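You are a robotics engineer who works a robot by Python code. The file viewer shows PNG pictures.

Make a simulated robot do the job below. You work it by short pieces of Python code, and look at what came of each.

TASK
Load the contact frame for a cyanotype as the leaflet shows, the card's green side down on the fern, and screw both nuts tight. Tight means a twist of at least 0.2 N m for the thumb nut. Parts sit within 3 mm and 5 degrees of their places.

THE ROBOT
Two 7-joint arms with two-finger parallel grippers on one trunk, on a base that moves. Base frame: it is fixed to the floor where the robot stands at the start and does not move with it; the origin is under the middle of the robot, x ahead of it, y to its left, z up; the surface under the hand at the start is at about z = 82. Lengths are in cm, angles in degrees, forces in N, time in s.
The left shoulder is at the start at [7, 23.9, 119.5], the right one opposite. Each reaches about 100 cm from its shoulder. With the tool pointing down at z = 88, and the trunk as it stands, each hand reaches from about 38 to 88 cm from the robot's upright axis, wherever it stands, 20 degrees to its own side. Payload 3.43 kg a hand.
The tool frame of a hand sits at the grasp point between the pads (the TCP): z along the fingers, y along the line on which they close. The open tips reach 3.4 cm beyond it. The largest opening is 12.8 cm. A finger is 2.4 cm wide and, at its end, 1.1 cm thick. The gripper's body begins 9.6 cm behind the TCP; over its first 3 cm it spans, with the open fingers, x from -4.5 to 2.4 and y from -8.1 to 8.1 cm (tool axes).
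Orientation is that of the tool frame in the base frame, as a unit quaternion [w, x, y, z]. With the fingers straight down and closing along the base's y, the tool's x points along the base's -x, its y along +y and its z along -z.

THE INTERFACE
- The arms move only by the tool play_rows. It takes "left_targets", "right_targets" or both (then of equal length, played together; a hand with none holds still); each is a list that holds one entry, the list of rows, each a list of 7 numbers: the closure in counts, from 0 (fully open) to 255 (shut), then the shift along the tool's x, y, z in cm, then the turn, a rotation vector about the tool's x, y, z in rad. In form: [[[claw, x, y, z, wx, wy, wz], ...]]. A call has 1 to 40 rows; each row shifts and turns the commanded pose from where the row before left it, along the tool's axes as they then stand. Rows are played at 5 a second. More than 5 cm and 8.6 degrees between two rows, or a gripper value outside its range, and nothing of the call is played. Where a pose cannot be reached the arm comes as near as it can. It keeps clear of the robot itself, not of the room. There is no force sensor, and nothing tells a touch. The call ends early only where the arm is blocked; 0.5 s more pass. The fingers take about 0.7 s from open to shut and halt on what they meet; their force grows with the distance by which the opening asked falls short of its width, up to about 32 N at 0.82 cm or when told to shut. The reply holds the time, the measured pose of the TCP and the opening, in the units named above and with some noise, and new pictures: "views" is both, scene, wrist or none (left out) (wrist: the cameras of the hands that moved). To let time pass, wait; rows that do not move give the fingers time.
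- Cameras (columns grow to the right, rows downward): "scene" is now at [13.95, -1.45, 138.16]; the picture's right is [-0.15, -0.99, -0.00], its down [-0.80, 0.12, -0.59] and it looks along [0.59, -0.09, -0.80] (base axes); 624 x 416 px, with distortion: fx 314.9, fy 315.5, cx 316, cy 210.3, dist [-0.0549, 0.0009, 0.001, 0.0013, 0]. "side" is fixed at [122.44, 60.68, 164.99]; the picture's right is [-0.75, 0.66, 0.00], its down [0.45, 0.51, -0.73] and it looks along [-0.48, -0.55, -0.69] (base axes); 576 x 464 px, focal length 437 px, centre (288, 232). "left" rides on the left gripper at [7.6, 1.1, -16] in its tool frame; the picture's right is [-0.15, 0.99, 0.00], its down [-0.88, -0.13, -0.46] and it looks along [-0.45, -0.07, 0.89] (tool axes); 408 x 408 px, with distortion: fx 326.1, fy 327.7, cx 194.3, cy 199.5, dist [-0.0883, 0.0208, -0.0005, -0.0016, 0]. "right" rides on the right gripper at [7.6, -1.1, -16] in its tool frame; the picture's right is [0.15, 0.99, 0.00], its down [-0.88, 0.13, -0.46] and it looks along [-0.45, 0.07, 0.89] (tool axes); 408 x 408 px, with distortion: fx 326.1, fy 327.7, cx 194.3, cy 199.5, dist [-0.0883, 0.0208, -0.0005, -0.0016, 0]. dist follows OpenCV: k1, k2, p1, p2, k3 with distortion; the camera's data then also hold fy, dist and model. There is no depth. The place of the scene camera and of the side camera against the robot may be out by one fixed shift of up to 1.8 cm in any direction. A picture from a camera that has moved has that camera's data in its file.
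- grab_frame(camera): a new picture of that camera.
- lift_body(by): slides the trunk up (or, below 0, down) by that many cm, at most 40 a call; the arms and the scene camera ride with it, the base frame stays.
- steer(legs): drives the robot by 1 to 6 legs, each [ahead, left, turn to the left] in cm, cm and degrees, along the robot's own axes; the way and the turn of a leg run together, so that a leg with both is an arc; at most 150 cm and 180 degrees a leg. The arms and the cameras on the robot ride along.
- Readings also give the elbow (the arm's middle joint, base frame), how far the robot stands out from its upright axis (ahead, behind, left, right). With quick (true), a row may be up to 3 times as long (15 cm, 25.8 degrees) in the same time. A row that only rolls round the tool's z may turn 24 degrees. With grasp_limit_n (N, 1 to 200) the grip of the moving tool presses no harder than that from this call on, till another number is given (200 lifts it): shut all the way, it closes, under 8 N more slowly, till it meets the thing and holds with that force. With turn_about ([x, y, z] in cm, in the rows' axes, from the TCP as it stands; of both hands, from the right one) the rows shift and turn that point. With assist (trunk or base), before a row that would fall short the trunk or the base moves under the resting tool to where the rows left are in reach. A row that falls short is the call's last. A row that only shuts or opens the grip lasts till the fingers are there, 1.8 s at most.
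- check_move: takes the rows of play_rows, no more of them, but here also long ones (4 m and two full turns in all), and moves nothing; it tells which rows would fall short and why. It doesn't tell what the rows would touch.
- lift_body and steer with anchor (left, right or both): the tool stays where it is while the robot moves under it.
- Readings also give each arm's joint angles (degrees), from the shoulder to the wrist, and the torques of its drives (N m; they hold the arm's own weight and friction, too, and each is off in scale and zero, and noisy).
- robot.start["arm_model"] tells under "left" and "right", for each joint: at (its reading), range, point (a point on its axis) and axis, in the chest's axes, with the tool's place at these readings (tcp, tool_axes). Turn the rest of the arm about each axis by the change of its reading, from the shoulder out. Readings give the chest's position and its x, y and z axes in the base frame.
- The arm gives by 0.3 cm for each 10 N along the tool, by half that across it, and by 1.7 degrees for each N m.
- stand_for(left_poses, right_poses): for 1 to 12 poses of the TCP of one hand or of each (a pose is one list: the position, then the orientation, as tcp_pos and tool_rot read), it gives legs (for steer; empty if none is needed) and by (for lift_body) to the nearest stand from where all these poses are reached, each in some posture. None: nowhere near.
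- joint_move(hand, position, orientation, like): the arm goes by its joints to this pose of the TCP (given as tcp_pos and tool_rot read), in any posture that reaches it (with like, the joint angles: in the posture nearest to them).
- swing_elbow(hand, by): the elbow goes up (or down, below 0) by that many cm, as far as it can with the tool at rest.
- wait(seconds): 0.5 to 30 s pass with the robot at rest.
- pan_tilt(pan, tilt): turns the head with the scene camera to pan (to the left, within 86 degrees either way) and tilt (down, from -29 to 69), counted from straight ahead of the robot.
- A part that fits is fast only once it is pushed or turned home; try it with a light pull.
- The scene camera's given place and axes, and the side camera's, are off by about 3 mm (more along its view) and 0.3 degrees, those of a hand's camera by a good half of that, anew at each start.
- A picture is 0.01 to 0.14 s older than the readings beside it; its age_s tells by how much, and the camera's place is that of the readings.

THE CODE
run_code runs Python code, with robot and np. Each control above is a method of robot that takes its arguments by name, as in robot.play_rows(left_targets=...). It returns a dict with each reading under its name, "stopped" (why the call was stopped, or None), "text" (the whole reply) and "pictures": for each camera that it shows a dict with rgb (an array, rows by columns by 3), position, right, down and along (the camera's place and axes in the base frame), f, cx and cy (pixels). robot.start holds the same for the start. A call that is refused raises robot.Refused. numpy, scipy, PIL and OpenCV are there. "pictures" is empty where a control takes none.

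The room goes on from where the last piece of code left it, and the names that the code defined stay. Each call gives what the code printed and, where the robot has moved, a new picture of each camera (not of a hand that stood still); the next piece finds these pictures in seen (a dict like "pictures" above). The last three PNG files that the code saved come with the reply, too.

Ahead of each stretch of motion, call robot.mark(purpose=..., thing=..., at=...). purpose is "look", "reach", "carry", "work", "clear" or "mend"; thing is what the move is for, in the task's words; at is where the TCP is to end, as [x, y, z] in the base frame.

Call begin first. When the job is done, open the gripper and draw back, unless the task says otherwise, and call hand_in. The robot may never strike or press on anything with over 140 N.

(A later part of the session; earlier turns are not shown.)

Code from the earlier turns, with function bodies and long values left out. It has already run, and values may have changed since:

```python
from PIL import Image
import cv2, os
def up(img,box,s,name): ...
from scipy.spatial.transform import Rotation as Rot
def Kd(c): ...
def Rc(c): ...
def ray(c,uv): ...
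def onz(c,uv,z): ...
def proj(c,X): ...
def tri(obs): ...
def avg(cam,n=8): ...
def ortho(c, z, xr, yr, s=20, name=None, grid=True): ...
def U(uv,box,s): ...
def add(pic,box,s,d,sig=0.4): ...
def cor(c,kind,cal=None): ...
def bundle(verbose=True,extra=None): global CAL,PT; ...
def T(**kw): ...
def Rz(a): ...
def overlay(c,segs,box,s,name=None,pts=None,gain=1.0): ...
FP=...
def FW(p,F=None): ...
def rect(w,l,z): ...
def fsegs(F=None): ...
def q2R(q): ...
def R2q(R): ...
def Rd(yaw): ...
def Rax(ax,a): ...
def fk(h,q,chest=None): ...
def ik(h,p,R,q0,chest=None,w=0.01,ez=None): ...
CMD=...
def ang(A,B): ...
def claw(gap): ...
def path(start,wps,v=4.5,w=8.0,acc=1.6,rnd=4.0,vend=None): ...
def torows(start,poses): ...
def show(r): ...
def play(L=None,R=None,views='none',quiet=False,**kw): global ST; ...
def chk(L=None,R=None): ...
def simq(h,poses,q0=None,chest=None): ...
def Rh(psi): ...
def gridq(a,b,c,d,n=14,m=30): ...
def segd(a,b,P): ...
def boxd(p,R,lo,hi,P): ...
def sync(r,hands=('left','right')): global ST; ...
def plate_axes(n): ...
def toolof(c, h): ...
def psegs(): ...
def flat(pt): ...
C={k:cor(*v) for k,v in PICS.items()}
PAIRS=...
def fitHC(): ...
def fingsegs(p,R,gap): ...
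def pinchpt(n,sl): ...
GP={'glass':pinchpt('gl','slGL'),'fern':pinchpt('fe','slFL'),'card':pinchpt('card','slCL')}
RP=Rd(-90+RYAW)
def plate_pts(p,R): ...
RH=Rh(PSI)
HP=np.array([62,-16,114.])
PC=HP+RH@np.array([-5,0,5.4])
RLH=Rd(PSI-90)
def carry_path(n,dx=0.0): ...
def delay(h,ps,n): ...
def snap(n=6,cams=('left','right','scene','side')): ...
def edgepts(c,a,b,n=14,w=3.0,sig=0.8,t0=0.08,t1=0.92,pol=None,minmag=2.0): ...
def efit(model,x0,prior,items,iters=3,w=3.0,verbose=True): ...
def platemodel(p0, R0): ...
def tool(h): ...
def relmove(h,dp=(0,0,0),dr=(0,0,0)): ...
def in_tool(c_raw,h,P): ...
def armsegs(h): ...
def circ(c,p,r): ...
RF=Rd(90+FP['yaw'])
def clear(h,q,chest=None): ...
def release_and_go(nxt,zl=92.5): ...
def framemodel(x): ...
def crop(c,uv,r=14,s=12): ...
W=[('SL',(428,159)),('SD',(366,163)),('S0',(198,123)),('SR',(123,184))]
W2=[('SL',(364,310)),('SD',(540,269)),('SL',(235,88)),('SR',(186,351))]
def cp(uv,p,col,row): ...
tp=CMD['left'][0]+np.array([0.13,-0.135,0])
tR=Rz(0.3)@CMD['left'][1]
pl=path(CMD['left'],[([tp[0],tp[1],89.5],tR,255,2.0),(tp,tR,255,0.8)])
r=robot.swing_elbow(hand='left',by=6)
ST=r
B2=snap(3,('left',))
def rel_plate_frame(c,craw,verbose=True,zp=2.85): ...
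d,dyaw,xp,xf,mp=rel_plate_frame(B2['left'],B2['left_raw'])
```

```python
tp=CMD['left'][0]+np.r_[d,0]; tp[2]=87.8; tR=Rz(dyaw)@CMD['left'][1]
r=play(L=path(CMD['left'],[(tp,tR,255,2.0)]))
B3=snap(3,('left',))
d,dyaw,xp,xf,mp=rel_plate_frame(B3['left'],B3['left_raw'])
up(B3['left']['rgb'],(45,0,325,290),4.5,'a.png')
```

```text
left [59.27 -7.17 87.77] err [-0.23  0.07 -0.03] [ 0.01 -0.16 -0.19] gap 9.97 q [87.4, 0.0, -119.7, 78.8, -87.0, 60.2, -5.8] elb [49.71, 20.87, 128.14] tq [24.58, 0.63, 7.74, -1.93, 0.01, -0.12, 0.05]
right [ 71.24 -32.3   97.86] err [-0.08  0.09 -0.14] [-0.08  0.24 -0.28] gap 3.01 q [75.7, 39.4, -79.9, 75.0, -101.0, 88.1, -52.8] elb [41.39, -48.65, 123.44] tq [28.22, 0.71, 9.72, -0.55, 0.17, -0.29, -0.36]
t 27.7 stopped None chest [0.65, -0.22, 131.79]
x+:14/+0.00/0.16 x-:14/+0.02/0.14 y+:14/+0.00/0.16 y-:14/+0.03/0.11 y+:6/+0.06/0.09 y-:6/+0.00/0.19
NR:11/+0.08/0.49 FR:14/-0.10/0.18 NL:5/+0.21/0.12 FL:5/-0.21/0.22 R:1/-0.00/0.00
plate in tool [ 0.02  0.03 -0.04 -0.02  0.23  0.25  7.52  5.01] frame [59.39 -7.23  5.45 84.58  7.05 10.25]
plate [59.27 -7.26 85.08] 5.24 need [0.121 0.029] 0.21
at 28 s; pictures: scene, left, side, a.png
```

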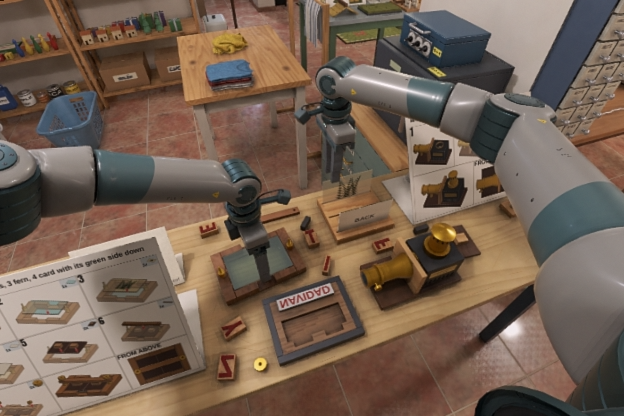

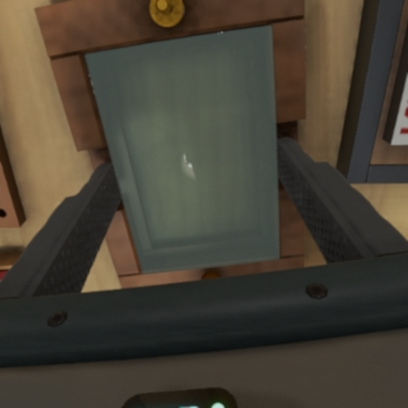

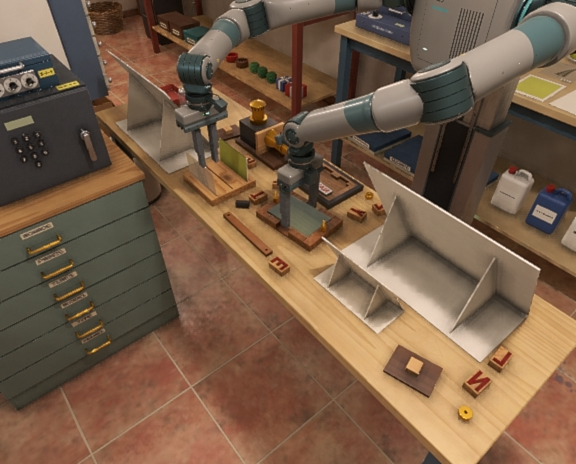

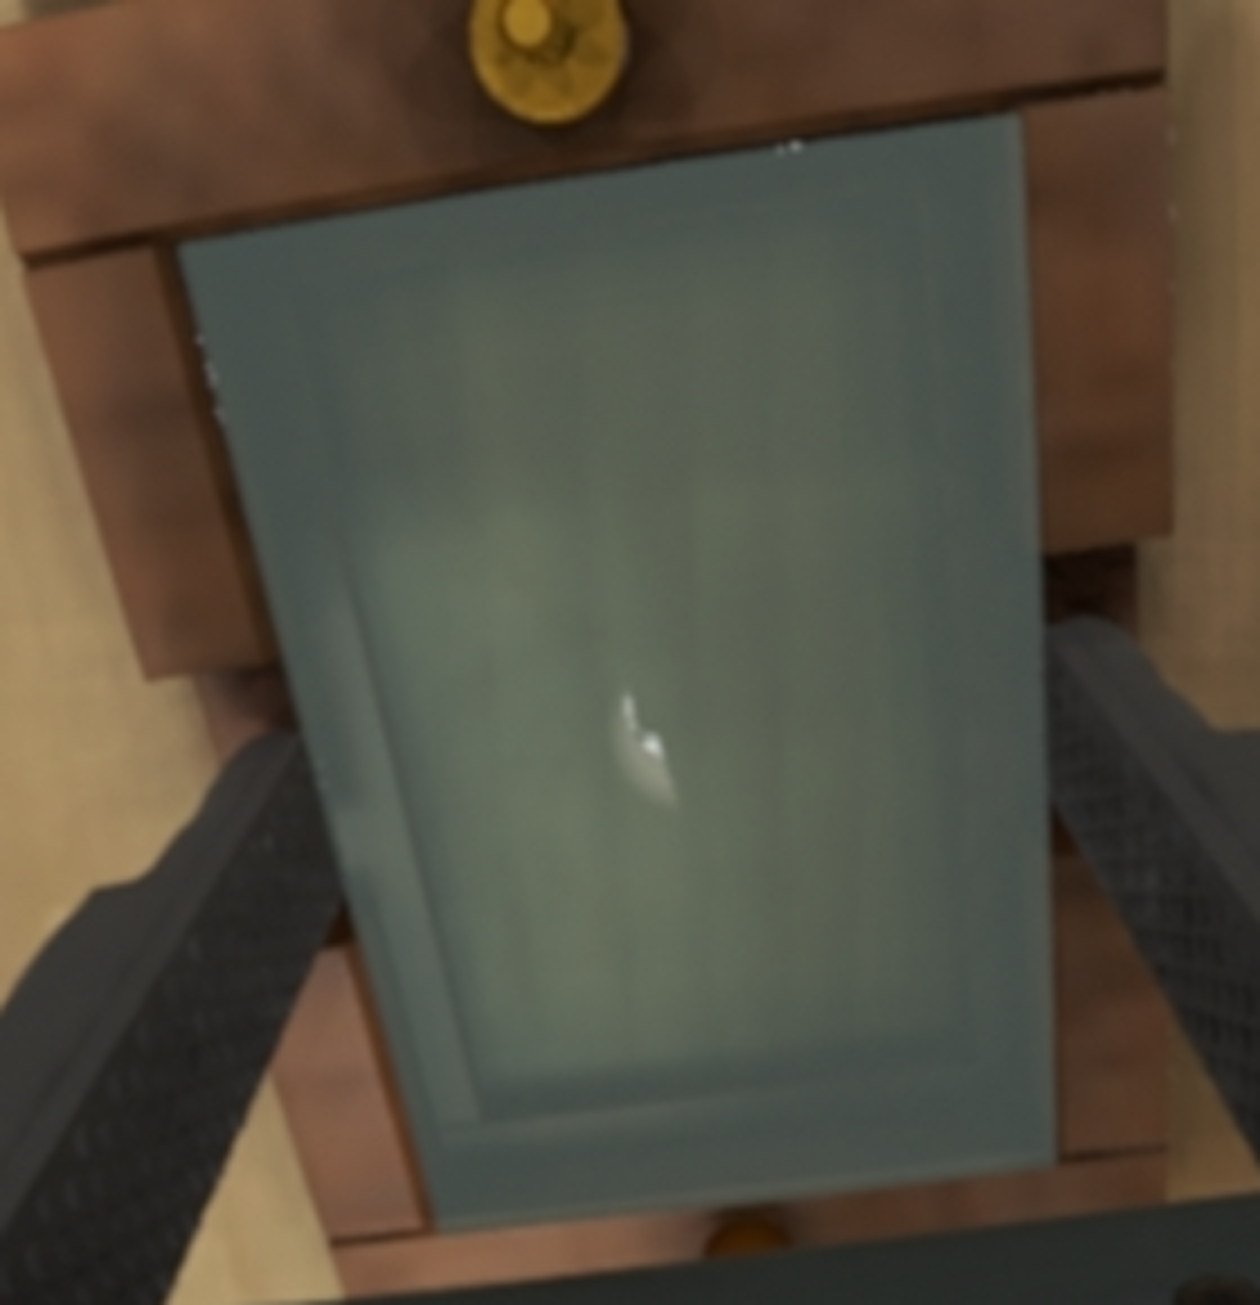

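```python
tp=CMD['left'][0]+np.array([0.13,0.02,0]); tR=Rz(0.2)@CMD['left'][1]
r=play(L=path(CMD['left'],[([tp[0],tp[1],87.4],tR,255,0.5),([tp[0],tp[1],86.3],tR,255,0.5)]))
B4=snap(3,('left',))
d,dyaw,xp,xf,mp=rel_plate_frame(B4['left'],B4['left_raw'])
up(B4['left']['rgb'],(45,0,325,290),4.5,'a.png')
```

```text
left [59.39 -7.21 86.53] err [-0.24  0.01  0.23] [-0.25  0.07 -0.14] gap 9.97 q [85.9, -0.2, -120.0, 77.1, -87.3, 59.5, -6.7] elb [49.83, 21.15, 127.32] tq [25.97, 0.79, 7.16, -1.7, -0.3, -0.33, -0.02]
right [ 71.24 -32.31  97.86] err [-0.08  0.08 -0.14] [-0.08  0.24 -0.28] gap 3.01 q [75.7, 39.4, -79.9, 74.9, -101.0, 88.1, -52.8] elb [41.39, -48.65, 123.44] tq [28.28, 0.09, 9.71, -0.38, 0.14, -0.26, -0.33]
t 28.9 stopped None chest [0.64, -0.22, 131.79]
x+:14/+0.01/0.09 x-:14/+0.00/0.08 y+:14/-0.01/0.12 y-:14/+0.00/0.08 y+:6/+0.09/0.13 y-:6/+0.01/0.04
NR:11/+0.02/0.29 FR:14/-0.05/0.18 NL:3/+0.14/0.79 FL:3/-0.04/0.16 L:7/+0.01/0.49
plate in tool [ 0.02  0.03 -0.06 -0.03  0.13  0.33  7.52  5.01] frame [59.43 -7.25  5.29 84.62  7.05 10.25]
plate [59.5  -7.25 83.79] 5.29 need [-0.073 -0.002] 0.0
at 29 s; pictures: scene, left, side, a.png
```

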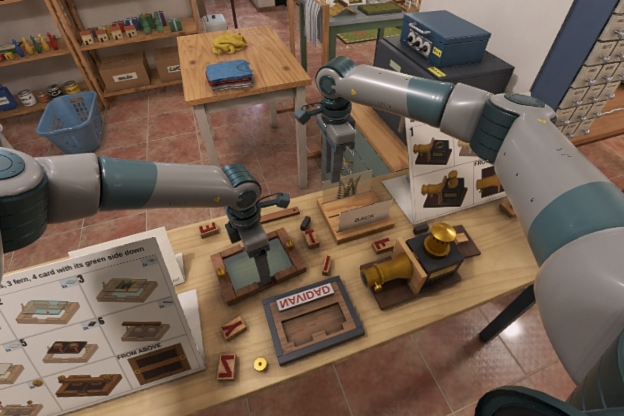

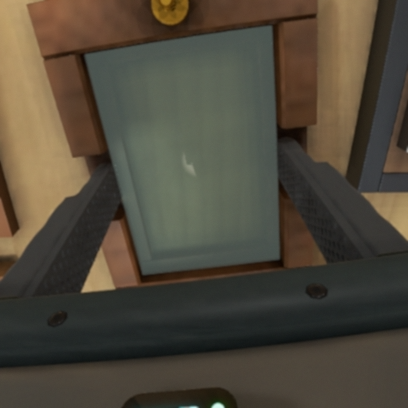

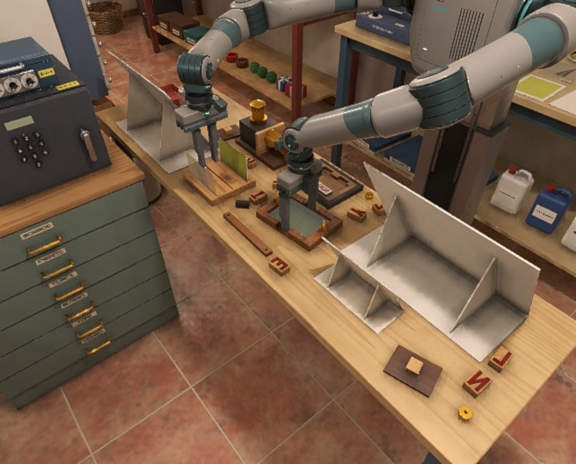

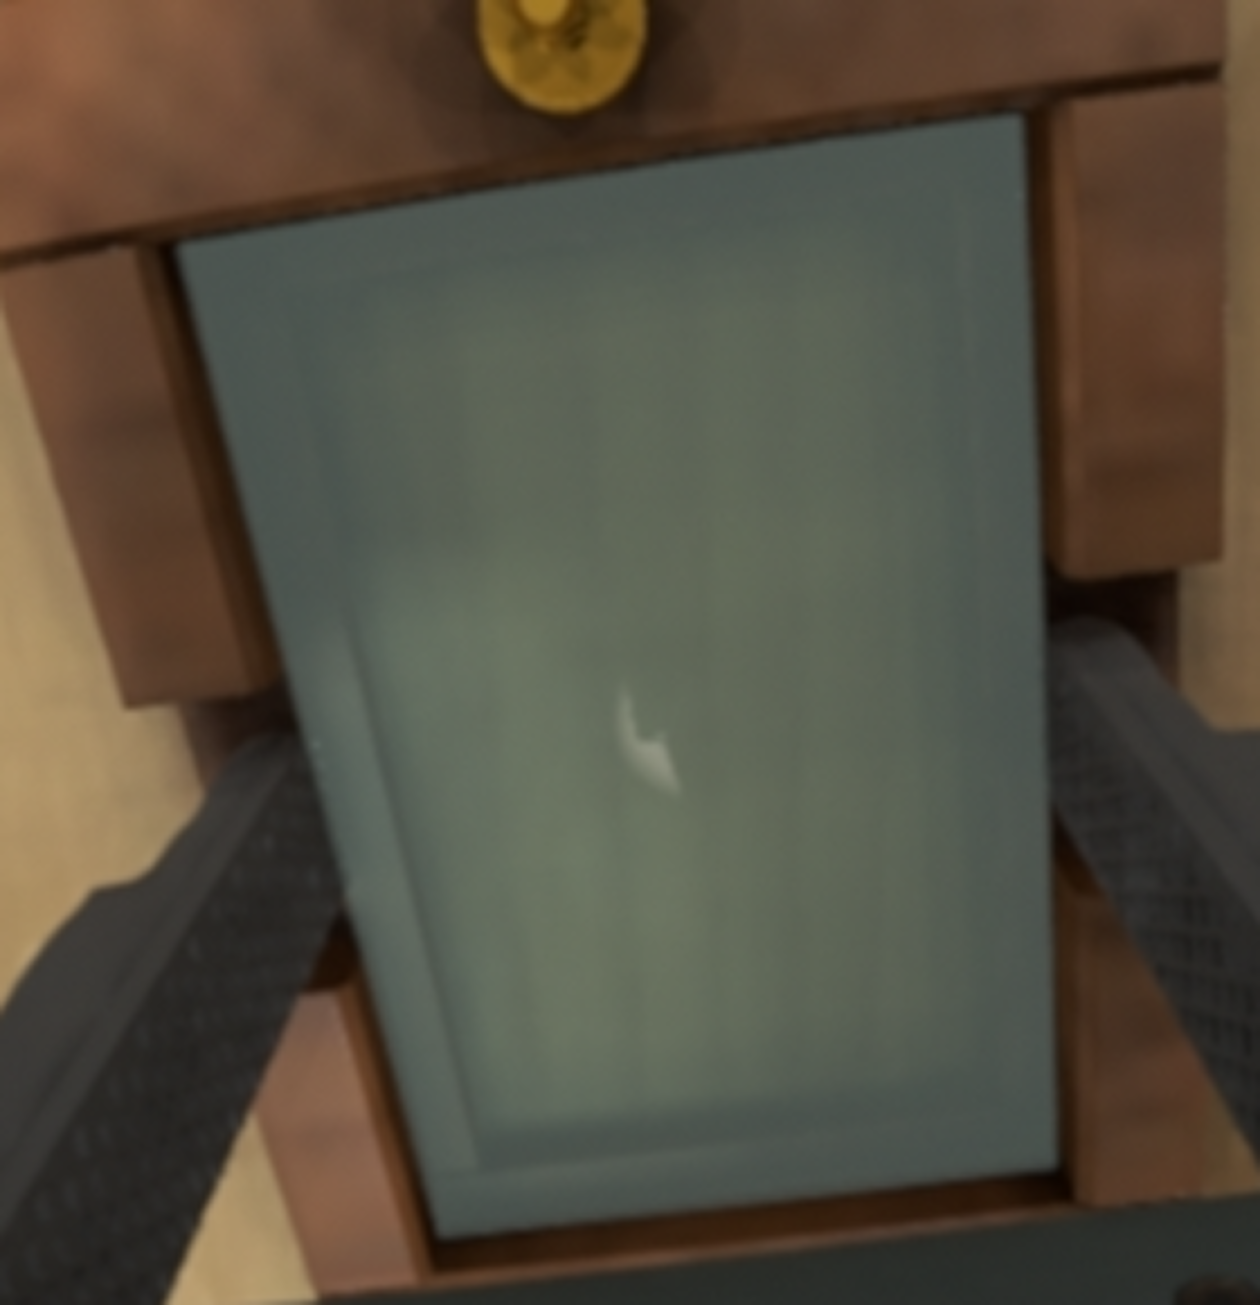

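```python
Rf=snap(4,('right',))
overlay(Rf['right'],[],(20,55,250,285),6,'a.png',pts=[PT[k] for k in('slCL','slGL','slFL','rkNL','rkFL','cardL','feL','feR')])
print(toolof(Rf['right_raw'],'right'),CMD['right'][0])
```

```text
(array([ 71.047318  , -32.19591691,  97.87719414]), array([[ 0.04213631,  0.99910454, -0.00382871],
       [ 0.99911165, -0.04213343,  0.00083216],
       [ 0.0006701 , -0.00386037, -0.99999232]])) [ 71.3207269  -32.38981576  98.        ]
at 29 s; pictures: a.png
```

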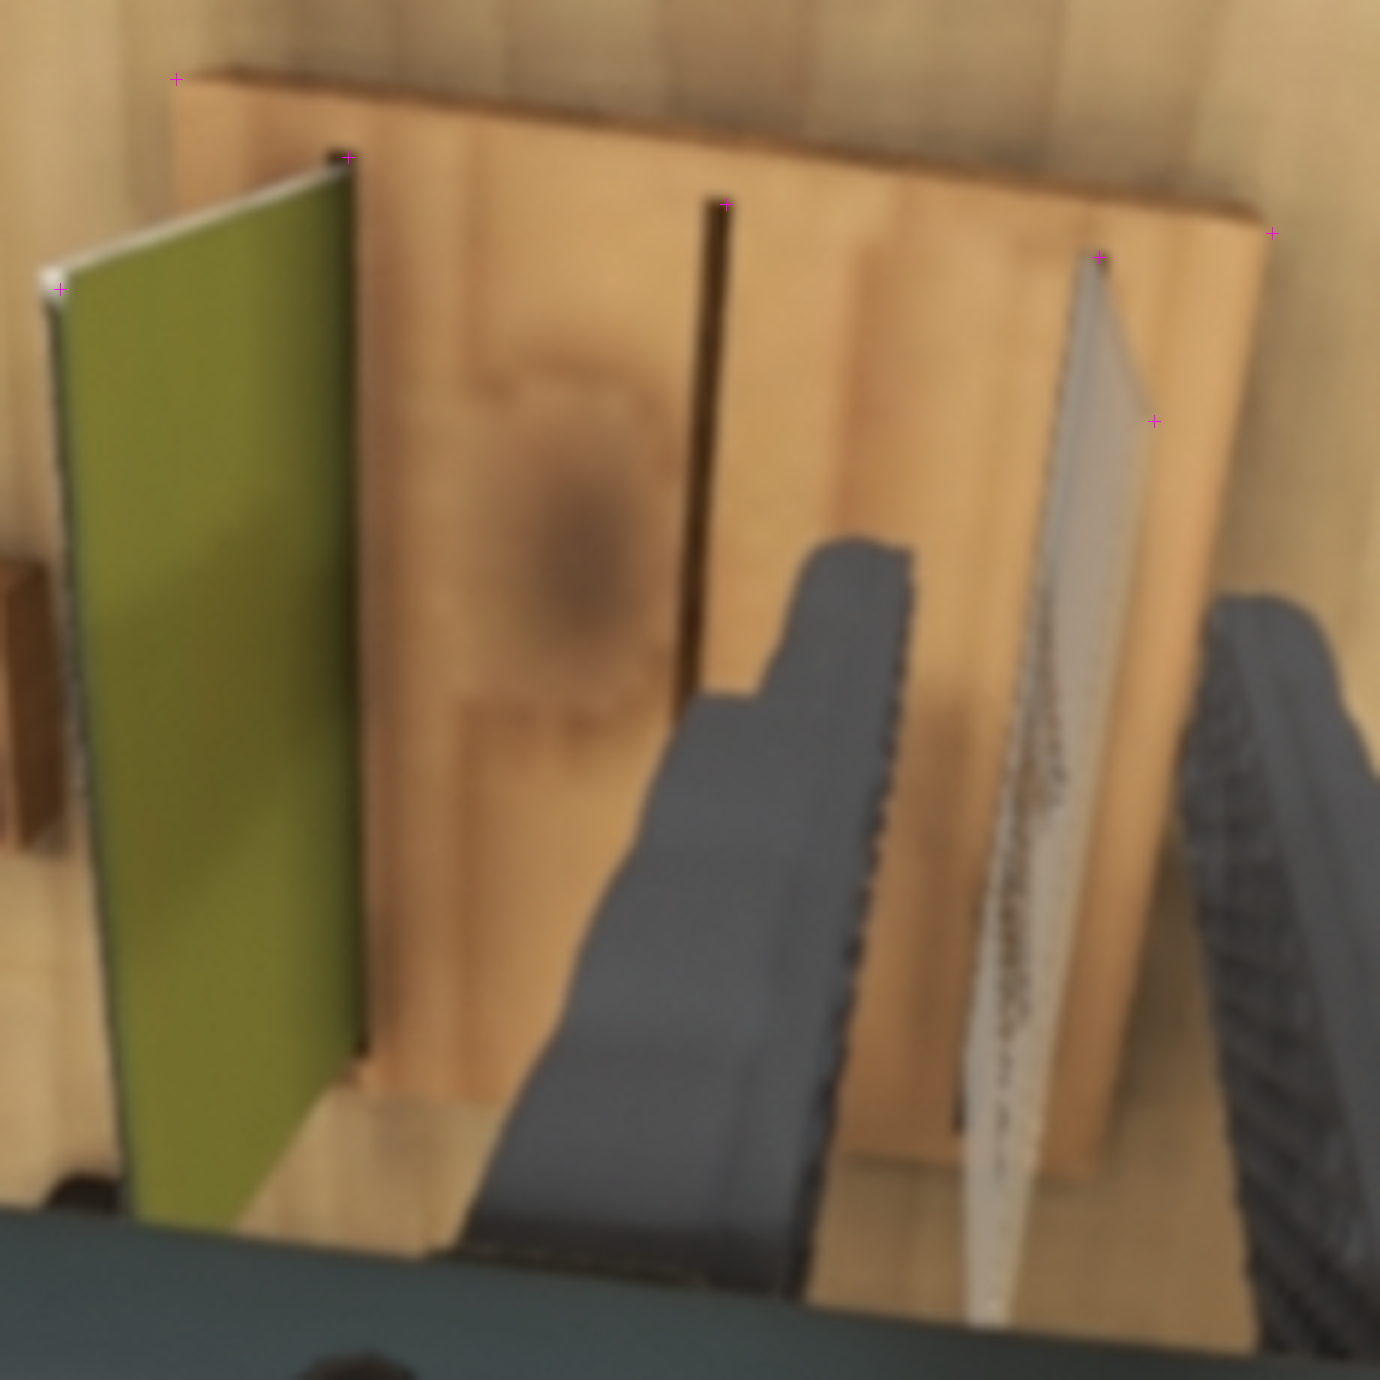

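```python
def slot_align(S,uvL,uvR,box,s,top):
    c=S['right']; a=onz(c,U(uvL,box,s),84.3); b=onz(c,U(uvR,box,s),84.3)
    pT,RT=toolof(S['right_raw'],'right'); qa,qb=(a-pT)@RT,(b-pT)@RT
    y0=np.interp(0,[qb[0],qa[0]],[qb[1],qa[1]]); dyaw=np.degrees(np.arctan2(qa[1]-qb[1],qa[0]-qb[0]))
    qt=(onz(c,U(top,box,s),92.55)-pT)@RT
    print('slot in tool',qa.round(2),qb.round(2),'y0',round(y0,2),'yaw',round(dyaw,2),'top corner',qt.round(2))
    return y0,dyaw,qt
y0,dyaw,qt=slot_align(Rf,(1097,254),(964,1133),(20,55),6,(1148,415))
tp,tR=relmove('right',(qt[0]-2.5,y0,0),(0,0,dyaw)); tp[2]=93.05; print(tp)
robot.mark(purpose="clear", thing="glass", at=[FP['x'],FP['y'],97])
p,R,_=CMD['left']
r=play(L=[(p,R,claw(11.0))],quiet=True)
robot.mark(purpose="reach", thing="fern", at=tp.tolist())
pl=path(CMD['left'],[(p+[0,0,3],R,claw(11.0),1.5),(p+[0,0,8],R,claw(12),3)])
pr=path(CMD['right'],[(tp,tR,claw(2.2),2.0)])
r=play(L=pl,R=pr,quiet=True)
r=play(R=[(tp,tR,255)])
```

```text
slot in tool [ 2.67  0.29 13.58] [-12.95   0.3   13.57] y0 0.29 yaw -0.04 top corner [2.41 0.69 5.33]
[ 71.60484257 -32.48712612  93.05      ]
left [59.55 -7.12 94.49] err [-0.08  0.1   0.19] [-0.16 -0.01 -0.14] gap 12.04 q [94.4, 1.7, -117.4, 83.5, -82.1, 63.2, -5.4] elb [49.93, 22.46, 132.63] tq [25.86, 0.34, 7.93, -3.23, 0.09, 0.09, 0.02]
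right [ 71.36 -32.44  92.9 ] err [-0.24  0.05 -0.15] [ 0.08 -0.08 -0.  ] gap 0.14 q [72.5, 38.4, -80.7, 72.1, -102.7, 83.9, -54.6] elb [41.22, -47.94, 120.79] tq [27.19, 1.89, 9.07, -0.23, -0.05, -0.31, -0.31]
t 32.4 stopped None chest [0.66, -0.15, 131.21]
at 32 s; pictures: scene, right, left, side
```

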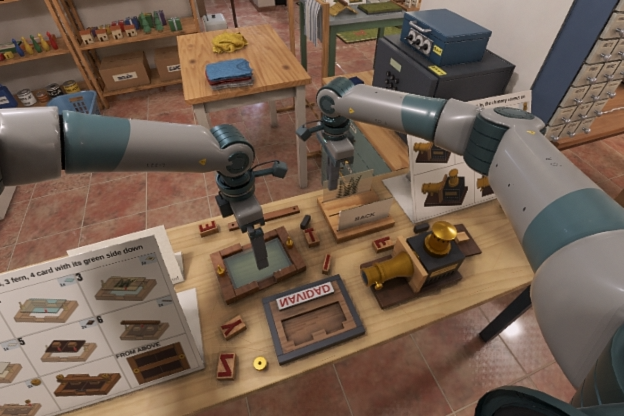

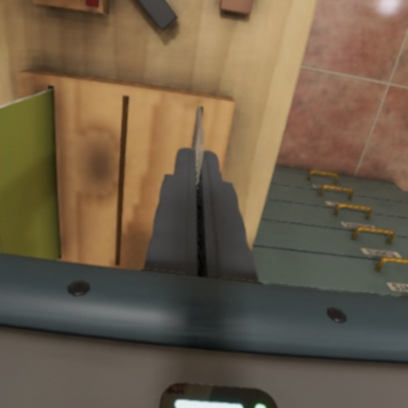

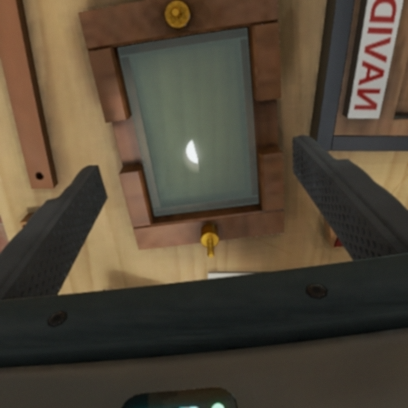

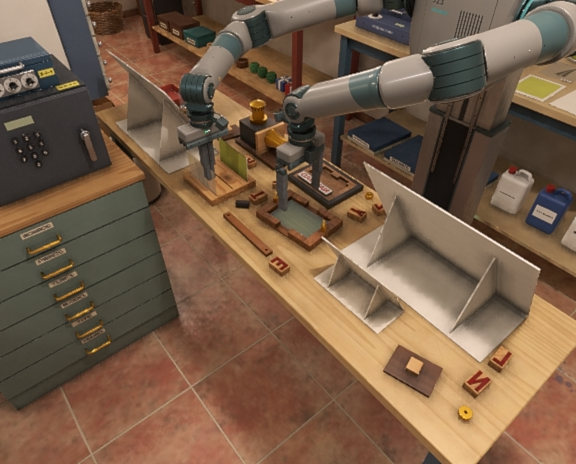

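```python
G1=snap(5,('left',)); PAIRS['left'].append((G1['left_raw'],ST))
def handdist(p,R,P,h='left'):
    sy=1.1 if h=='left' else -1.1
    return min(boxd(p,R,(-4.5,-8.1,-24),(4.5,8.1,-9.6),P),boxd(p,R,(2,sy-2.5,-19),(10,sy+2.5,-14),P),boxd(p,R,(-1.3,-8.3,-9.6),(1.3,8.3,3.4),P))
def to_handover():
    g,R,_=CMD['right']
    pr=path(CMD['right'],[(g+[0,0,3],R,255,1.3),(g+[0,0,14.5],R,255),(HP,RH,255)],rnd=3)
    pl=path(CMD['left'],[(PC+[-0.15,0,6],RLH,0)])
    pl2=pl+[pl[-1]]*(len(pr)-len(pl))
    print([round(handdist(a[0],a[1],plate_pts(b[0],b[1])),1) for a,b in zip(pl2,pr)])
    print(min(clear('left',x[0]) for x in simq('left',pl)))
    return pl,pr
pl,pr=to_handover()
robot.mark(purpose="carry", thing="fern", at=HP.tolist())
r=play(L=pl,R=pr)
A=snap(4)
def fit_handover(A):
    pR,RR=tool('right')
    pc=pR+RR@np.array([-5,0,5.4]); Rp=np.stack([-RR[:,0],RR[:,2],RR[:,1]],1)
    m=platemodel(pc,Rp); c=A['left']
    items=[(c,k,{}) for k in('y+','x-','y-')]+[(c,'x+',dict(t1=0.6))]
    x=efit(m,[0,0,0,0,0,0,7.52,5.02],[.5,.5,.3,.5,.5,1,.01,.01],items,w=5)
    Rpl=Rp@Rot.from_rotvec(np.radians(x[3:6])).as_matrix(); ppl=pc+Rp@x[:3]
    pT,RT=toolof(A['left_raw'],'left')
    q=(ppl-pT)@RT; rr=np.degrees(Rot.from_matrix(RT.T@Rpl).as_rotvec())
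    print('fit',x.round(2),'in left tool',q.round(2),rr.round(2),'kinematic dz',round(tool('left')[0][2]-pc[2],2))
    overlay(c,list(m(x).values()),(60,0,330,270),4.5,'a.png')
    overlay(A['right'],list(m(x).values())+fingsegs(*tool('left'),12.8),(100,80,260,290),5,'b.png')
    return q,rr
q,rr=fit_handover(A)
```

```text
[np.float64(22.0), np.float64(21.4), np.float64(20.3), np.float64(19.1), np.float64(18.1), np.float64(17.0), np.float64(14.9), np.float64(13.1), np.float64(11.8), np.float64(10.8), np.float64(10.6), np.float64(10.8), np.float64(10.9), np.float64(10.0), np.float64(8.7), np.float64(7.3), np.float64(6.0), np.float64(4.8), np.float64(3.9), np.float64(3.2), np.float64(2.8), np.float64(2.6)]
(11.0, 'leaflet', 'body')
left [ 55.94 -11.31 120.2 ] err [-0.05  0.24  0.2 ] [-0.12  0.1  -0.02] gap 12.71 q [109.5, 1.7, -96.9, 85.7, -70.2, 85.2, -87.9] elb [47.69, 21.85, 145.47] tq [23.99, 4.1, 7.51, -4.54, -0.02, -0.07, 0.07]
right [ 62.03 -16.   113.86] err [ 0.03  0.   -0.14] [-0.04  0.4   0.15] gap 0.14 q [52.3, 43.6, -52.0, 80.4, -29.2, 73.5, 4.8] elb [33.97, -51.63, 113.18] tq [23.97, 4.9, 9.57, 2.06, 1.39, -0.28, -0.28]
t 37.6 stopped None chest [0.61, -0.24, 131.52]
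y+:14/-0.03/0.41 x-:14/-0.06/0.25 y-:11/+0.01/0.29 x+:14/-0.05/0.10
fit [ 0.07 -0.21  0.06  0.42 -0.02 -0.04  7.52  5.02] in left tool [-0.11 -0.36  6.24] [ 0.14  0.19 -0.27] kinematic dz 6.3
at 38 s; pictures: scene, right, left, side, a.png, b.png
```

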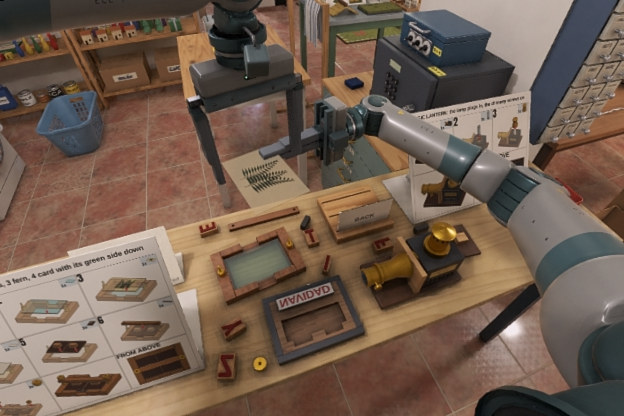

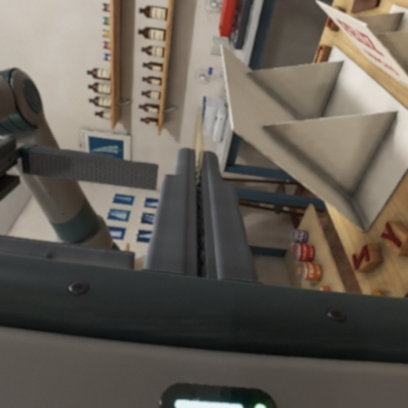

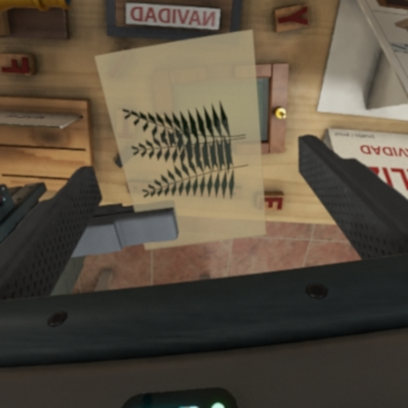

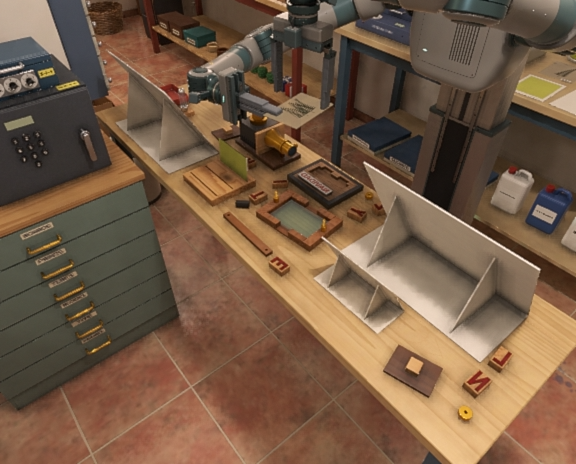

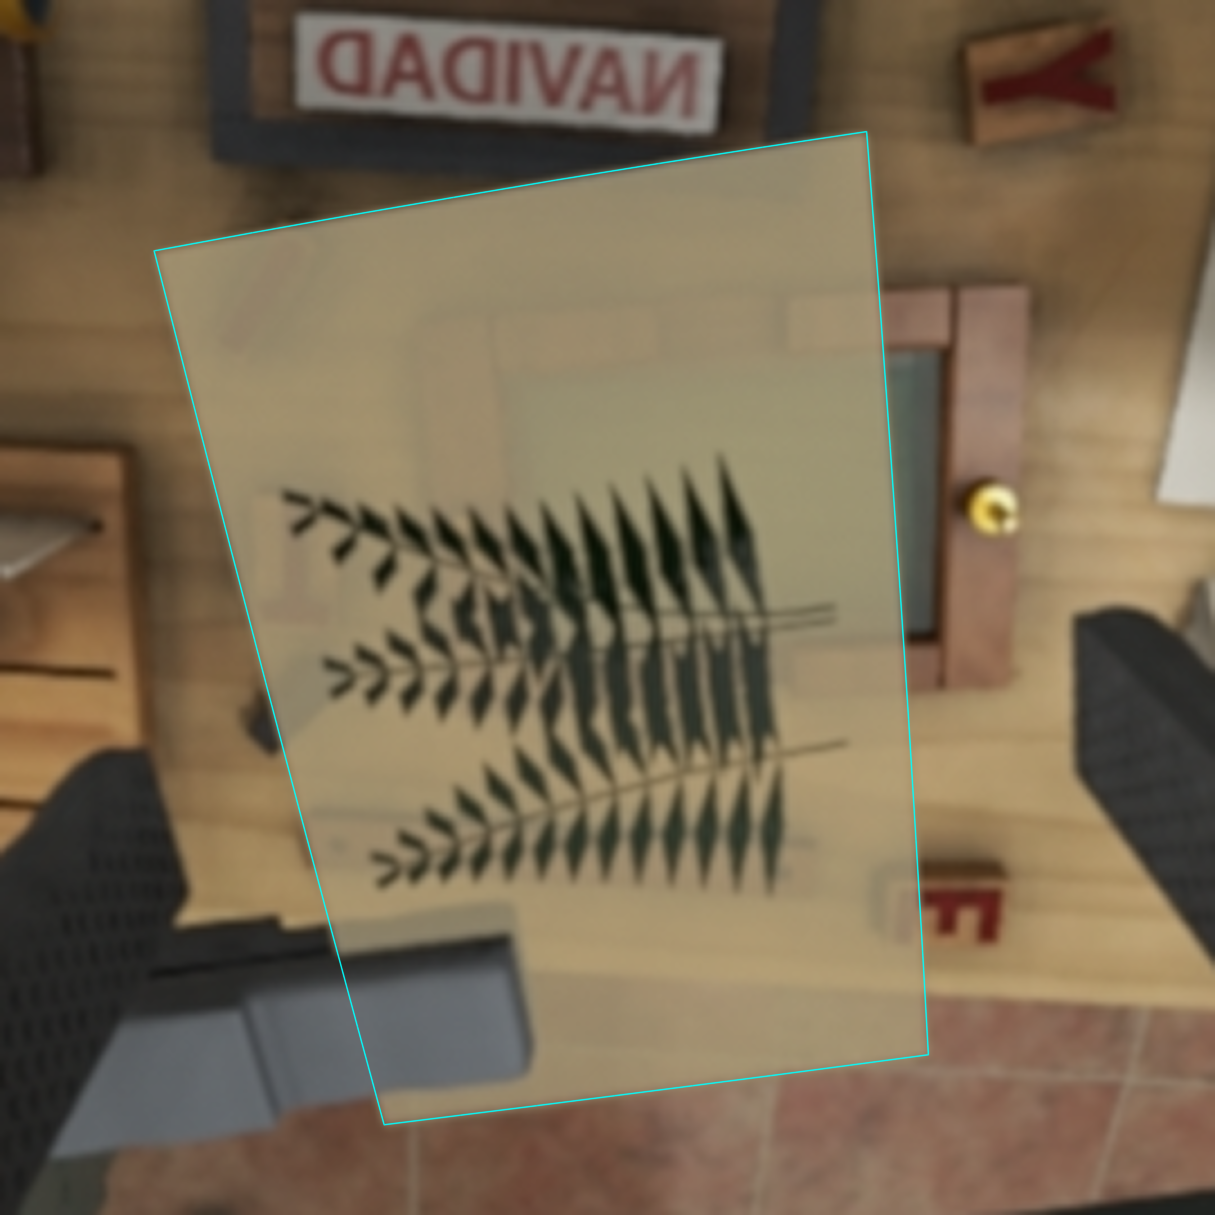

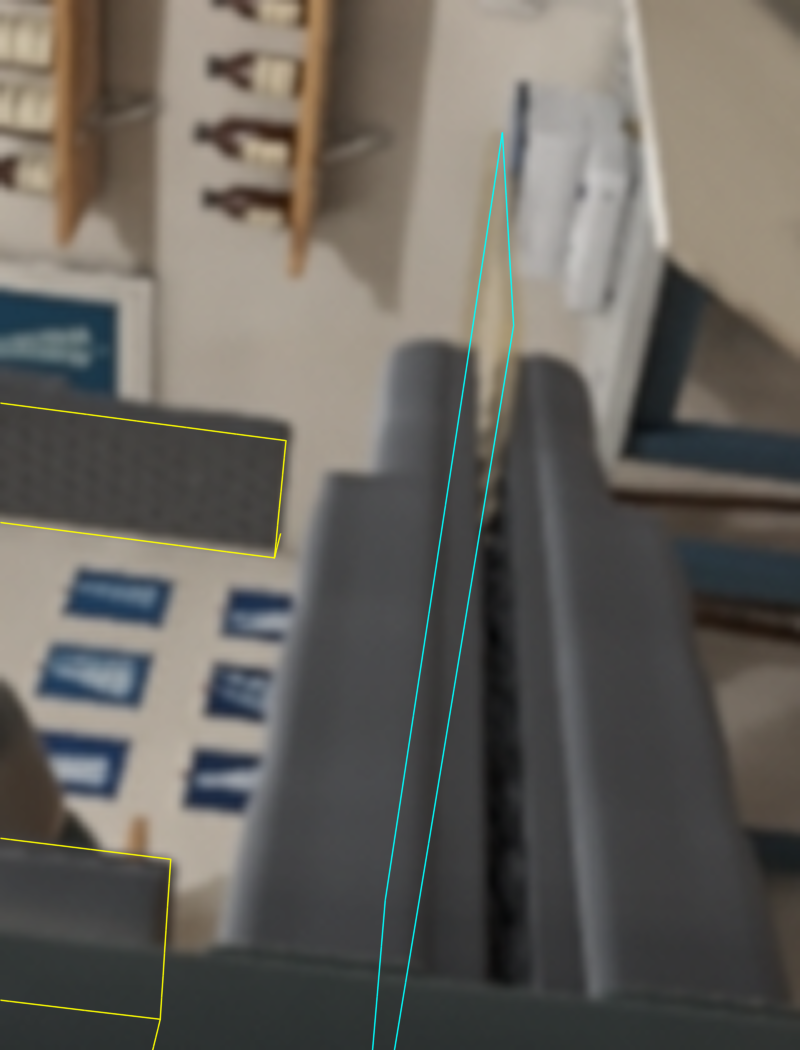

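```python
def take_left(q,rr,thing,depth=2.87):
    tp,tR=relmove('left',(q[0],q[1],q[2]-depth),(0,0,rr[2]))
    robot.mark(purpose="reach", thing=thing, at=tp.tolist())
    pl=path(CMD['left'],[(tp,tR,claw(11.0),1.5)])+[(tp,tR,255)]
    r=play(L=pl,grasp_limit_n=20)
    return r
r=take_left(q,rr,'fern')
A2=snap(3)
pT,RT=toolof(A2['left_raw'],'left'); c=A2['left']; mp=platemodel(pT+RT@np.array([0,0,2.85]),RT)
print(efit(mp,[0,0,0,0,0,0,7.52,5.01],[.5,.3,.3,.5,1,1,.01,.01],[(c,'x+',{}),(c,'x-',dict(t0=.45)),(c,'y+',dict(t0=.6)),(c,'y-',dict(t0=.6)),(c,'y+',dict(t1=.3,n=6))],w=4).round(2))
up(A2['side']['rgb'],(235,60,345,140),10,'a.png')
```

```text
left [ 55.95 -11.71 116.84] err [-0.21  0.17  0.21] [-0.1  -0.12  0.18] gap 9.88 q [107.0, 1.0, -98.5, 86.4, -72.8, 83.0, -86.6] elb [48.43, 21.5, 143.57] tq [24.0, 2.04, 8.68, -3.53, 0.1, -0.12, -0.03]
right [ 62.04 -16.05 113.84] err [ 0.04 -0.05 -0.16] [-0.04  0.4   0.15] gap 0.14 q [52.3, 43.5, -52.0, 80.3, -29.1, 73.6, 4.8] elb [33.97, -51.63, 113.18] tq [24.77, 4.45, 9.4, 2.48, 1.37, -0.21, -0.4]
t 39.4 stopped None chest [0.61, -0.24, 131.52]
x+:14/-0.01/0.17 x-:13/+0.02/0.19 y+:14/+0.00/0.33 y-:8/-0.01/0.53 y+:6/-0.01/0.37
[-0.12  0.05  0.1   0.05  0.38  0.13  7.52  5.01]
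at 39 s; pictures: scene, left, side, a.png
```

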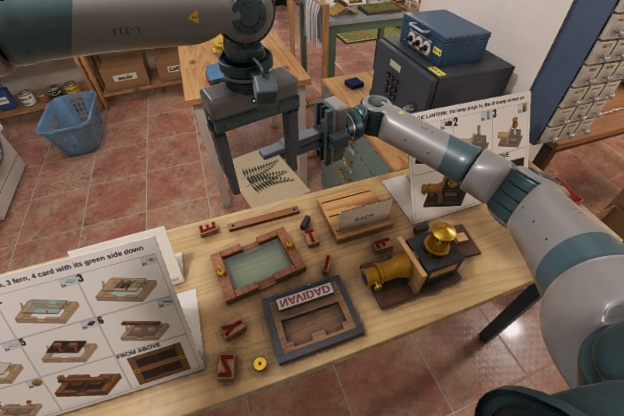

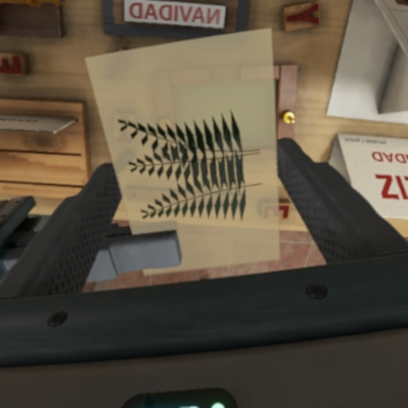

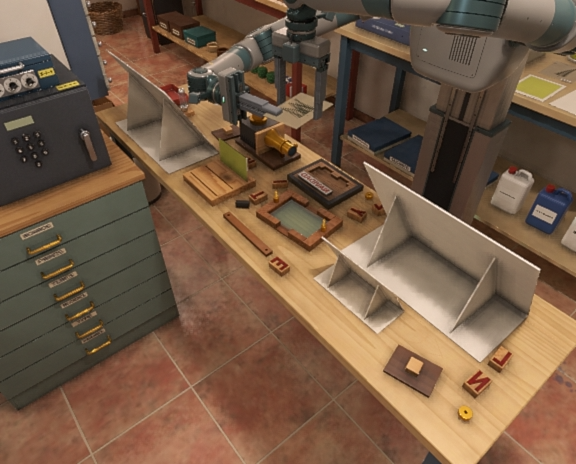

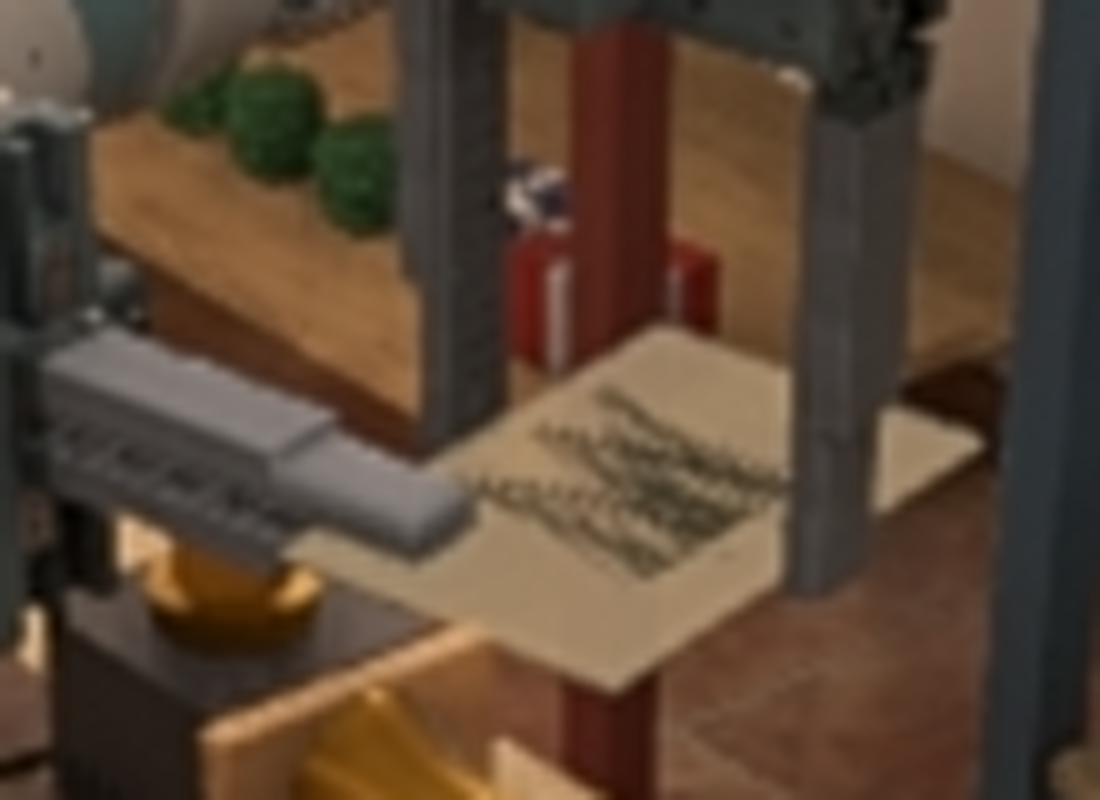

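```python
RF2=Rz(0.45)@RF
def release_and_go(nxt,txy,zl=88.2):
    p,R,_=CMD['right']
    pr=[(p,R,claw(2.6))]
    g=GP[nxt]
    pr+=path((p,R,claw(2.6)),[(p-R[:,2]*7,R,claw(2.6)),([g[0],g[1],106],RP,claw(3)),([g[0],g[1],98],RP,claw(3))],rnd=3)
    pl=delay('left',path(CMD['left'],[([txy[0],txy[1],99],RF2,255),([txy[0],txy[1],92],RF2,255),([txy[0],txy[1],zl],RF2,255,1.8)]),7)
    return pl,pr
pl,pr=release_and_go('card',(59.55,-7.36)); print(len(pl),len(pr))
print(min(clear('left',x[0]) for x in simq('left',pl[6:])))
robot.mark(purpose="carry", thing="fern", at=[59.55,-7.36,86.4])
r=play(R=pr[:1],quiet=True)
r=play(L=pl[1:],R=pr[1:])
print(clear('right',r['right_joint angles']),clear('left',r['left_joint angles']))
B=snap(4,('left','right'))
d,dyaw,xp,xf,mp=rel_plate_frame(B['left'],B['left_raw'],zp=2.95)
overlay(B['left'],[],(45,0,325,290),4.5,'a.png',pts=[FW((0,-8.93,86.02),dict(FP,x=xf[0],y=xf[1],yaw=xf[2]))])
overlay(B['right'],[],(130,55,360,285),6,'b.png',pts=[PT[k] for k in('slCL','slGL','slFL','rkNL','rkFL','cardL','cardR')]);
```

```text
24 21
(6.6, 'leaflet', 'fore')
left [59.51 -7.36 88.49] err [-0.04  0.    0.29] [ 0.08 -0.08 -0.35] gap 9.88 q [88.8, -0.4, -120.5, 78.8, -85.3, 59.8, -6.2] elb [49.61, 20.35, 128.78] tq [25.22, -0.13, 6.6, -2.22, -0.19, -0.12, -0.05]
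right [ 59.93 -31.87  97.66] err [-0.38  0.15 -0.34] [-0.08  0.24  0.04] gap 3.0 q [68.1, 50.2, -73.5, 101.5, -103.8, 92.2, -38.9] elb [34.75, -54.82, 121.05] tq [23.87, 2.86, 10.19, 0.49, 0.16, -0.27, -0.31]
t 45.7 stopped None chest [0.78, -0.23, 131.35]
(8.5, 'lantern', 'fing') (7.0, 'leaflet', 'fore')
x+:14/+0.00/0.08 x-:14/+0.04/0.20 y+:14/+0.01/0.09 y-:14/-0.00/0.10 y+:6/+0.00/0.07 y-:6/+0.09/0.18
NR:12/+0.09/0.19 FR:14/-0.01/0.07 NL:5/+0.29/0.19 FL:5/-0.11/0.14
plate in tool [-0.12  0.02 -0.12 -0.83  0.61  0.    7.52  5.01] frame [59.35 -7.15  5.14 84.54  7.05 10.25]
plate [59.46 -7.35 85.63] 5.28 need [-0.101  0.195] -0.14
at 46 s; pictures: scene, right, left, side, a.png, b.png
```

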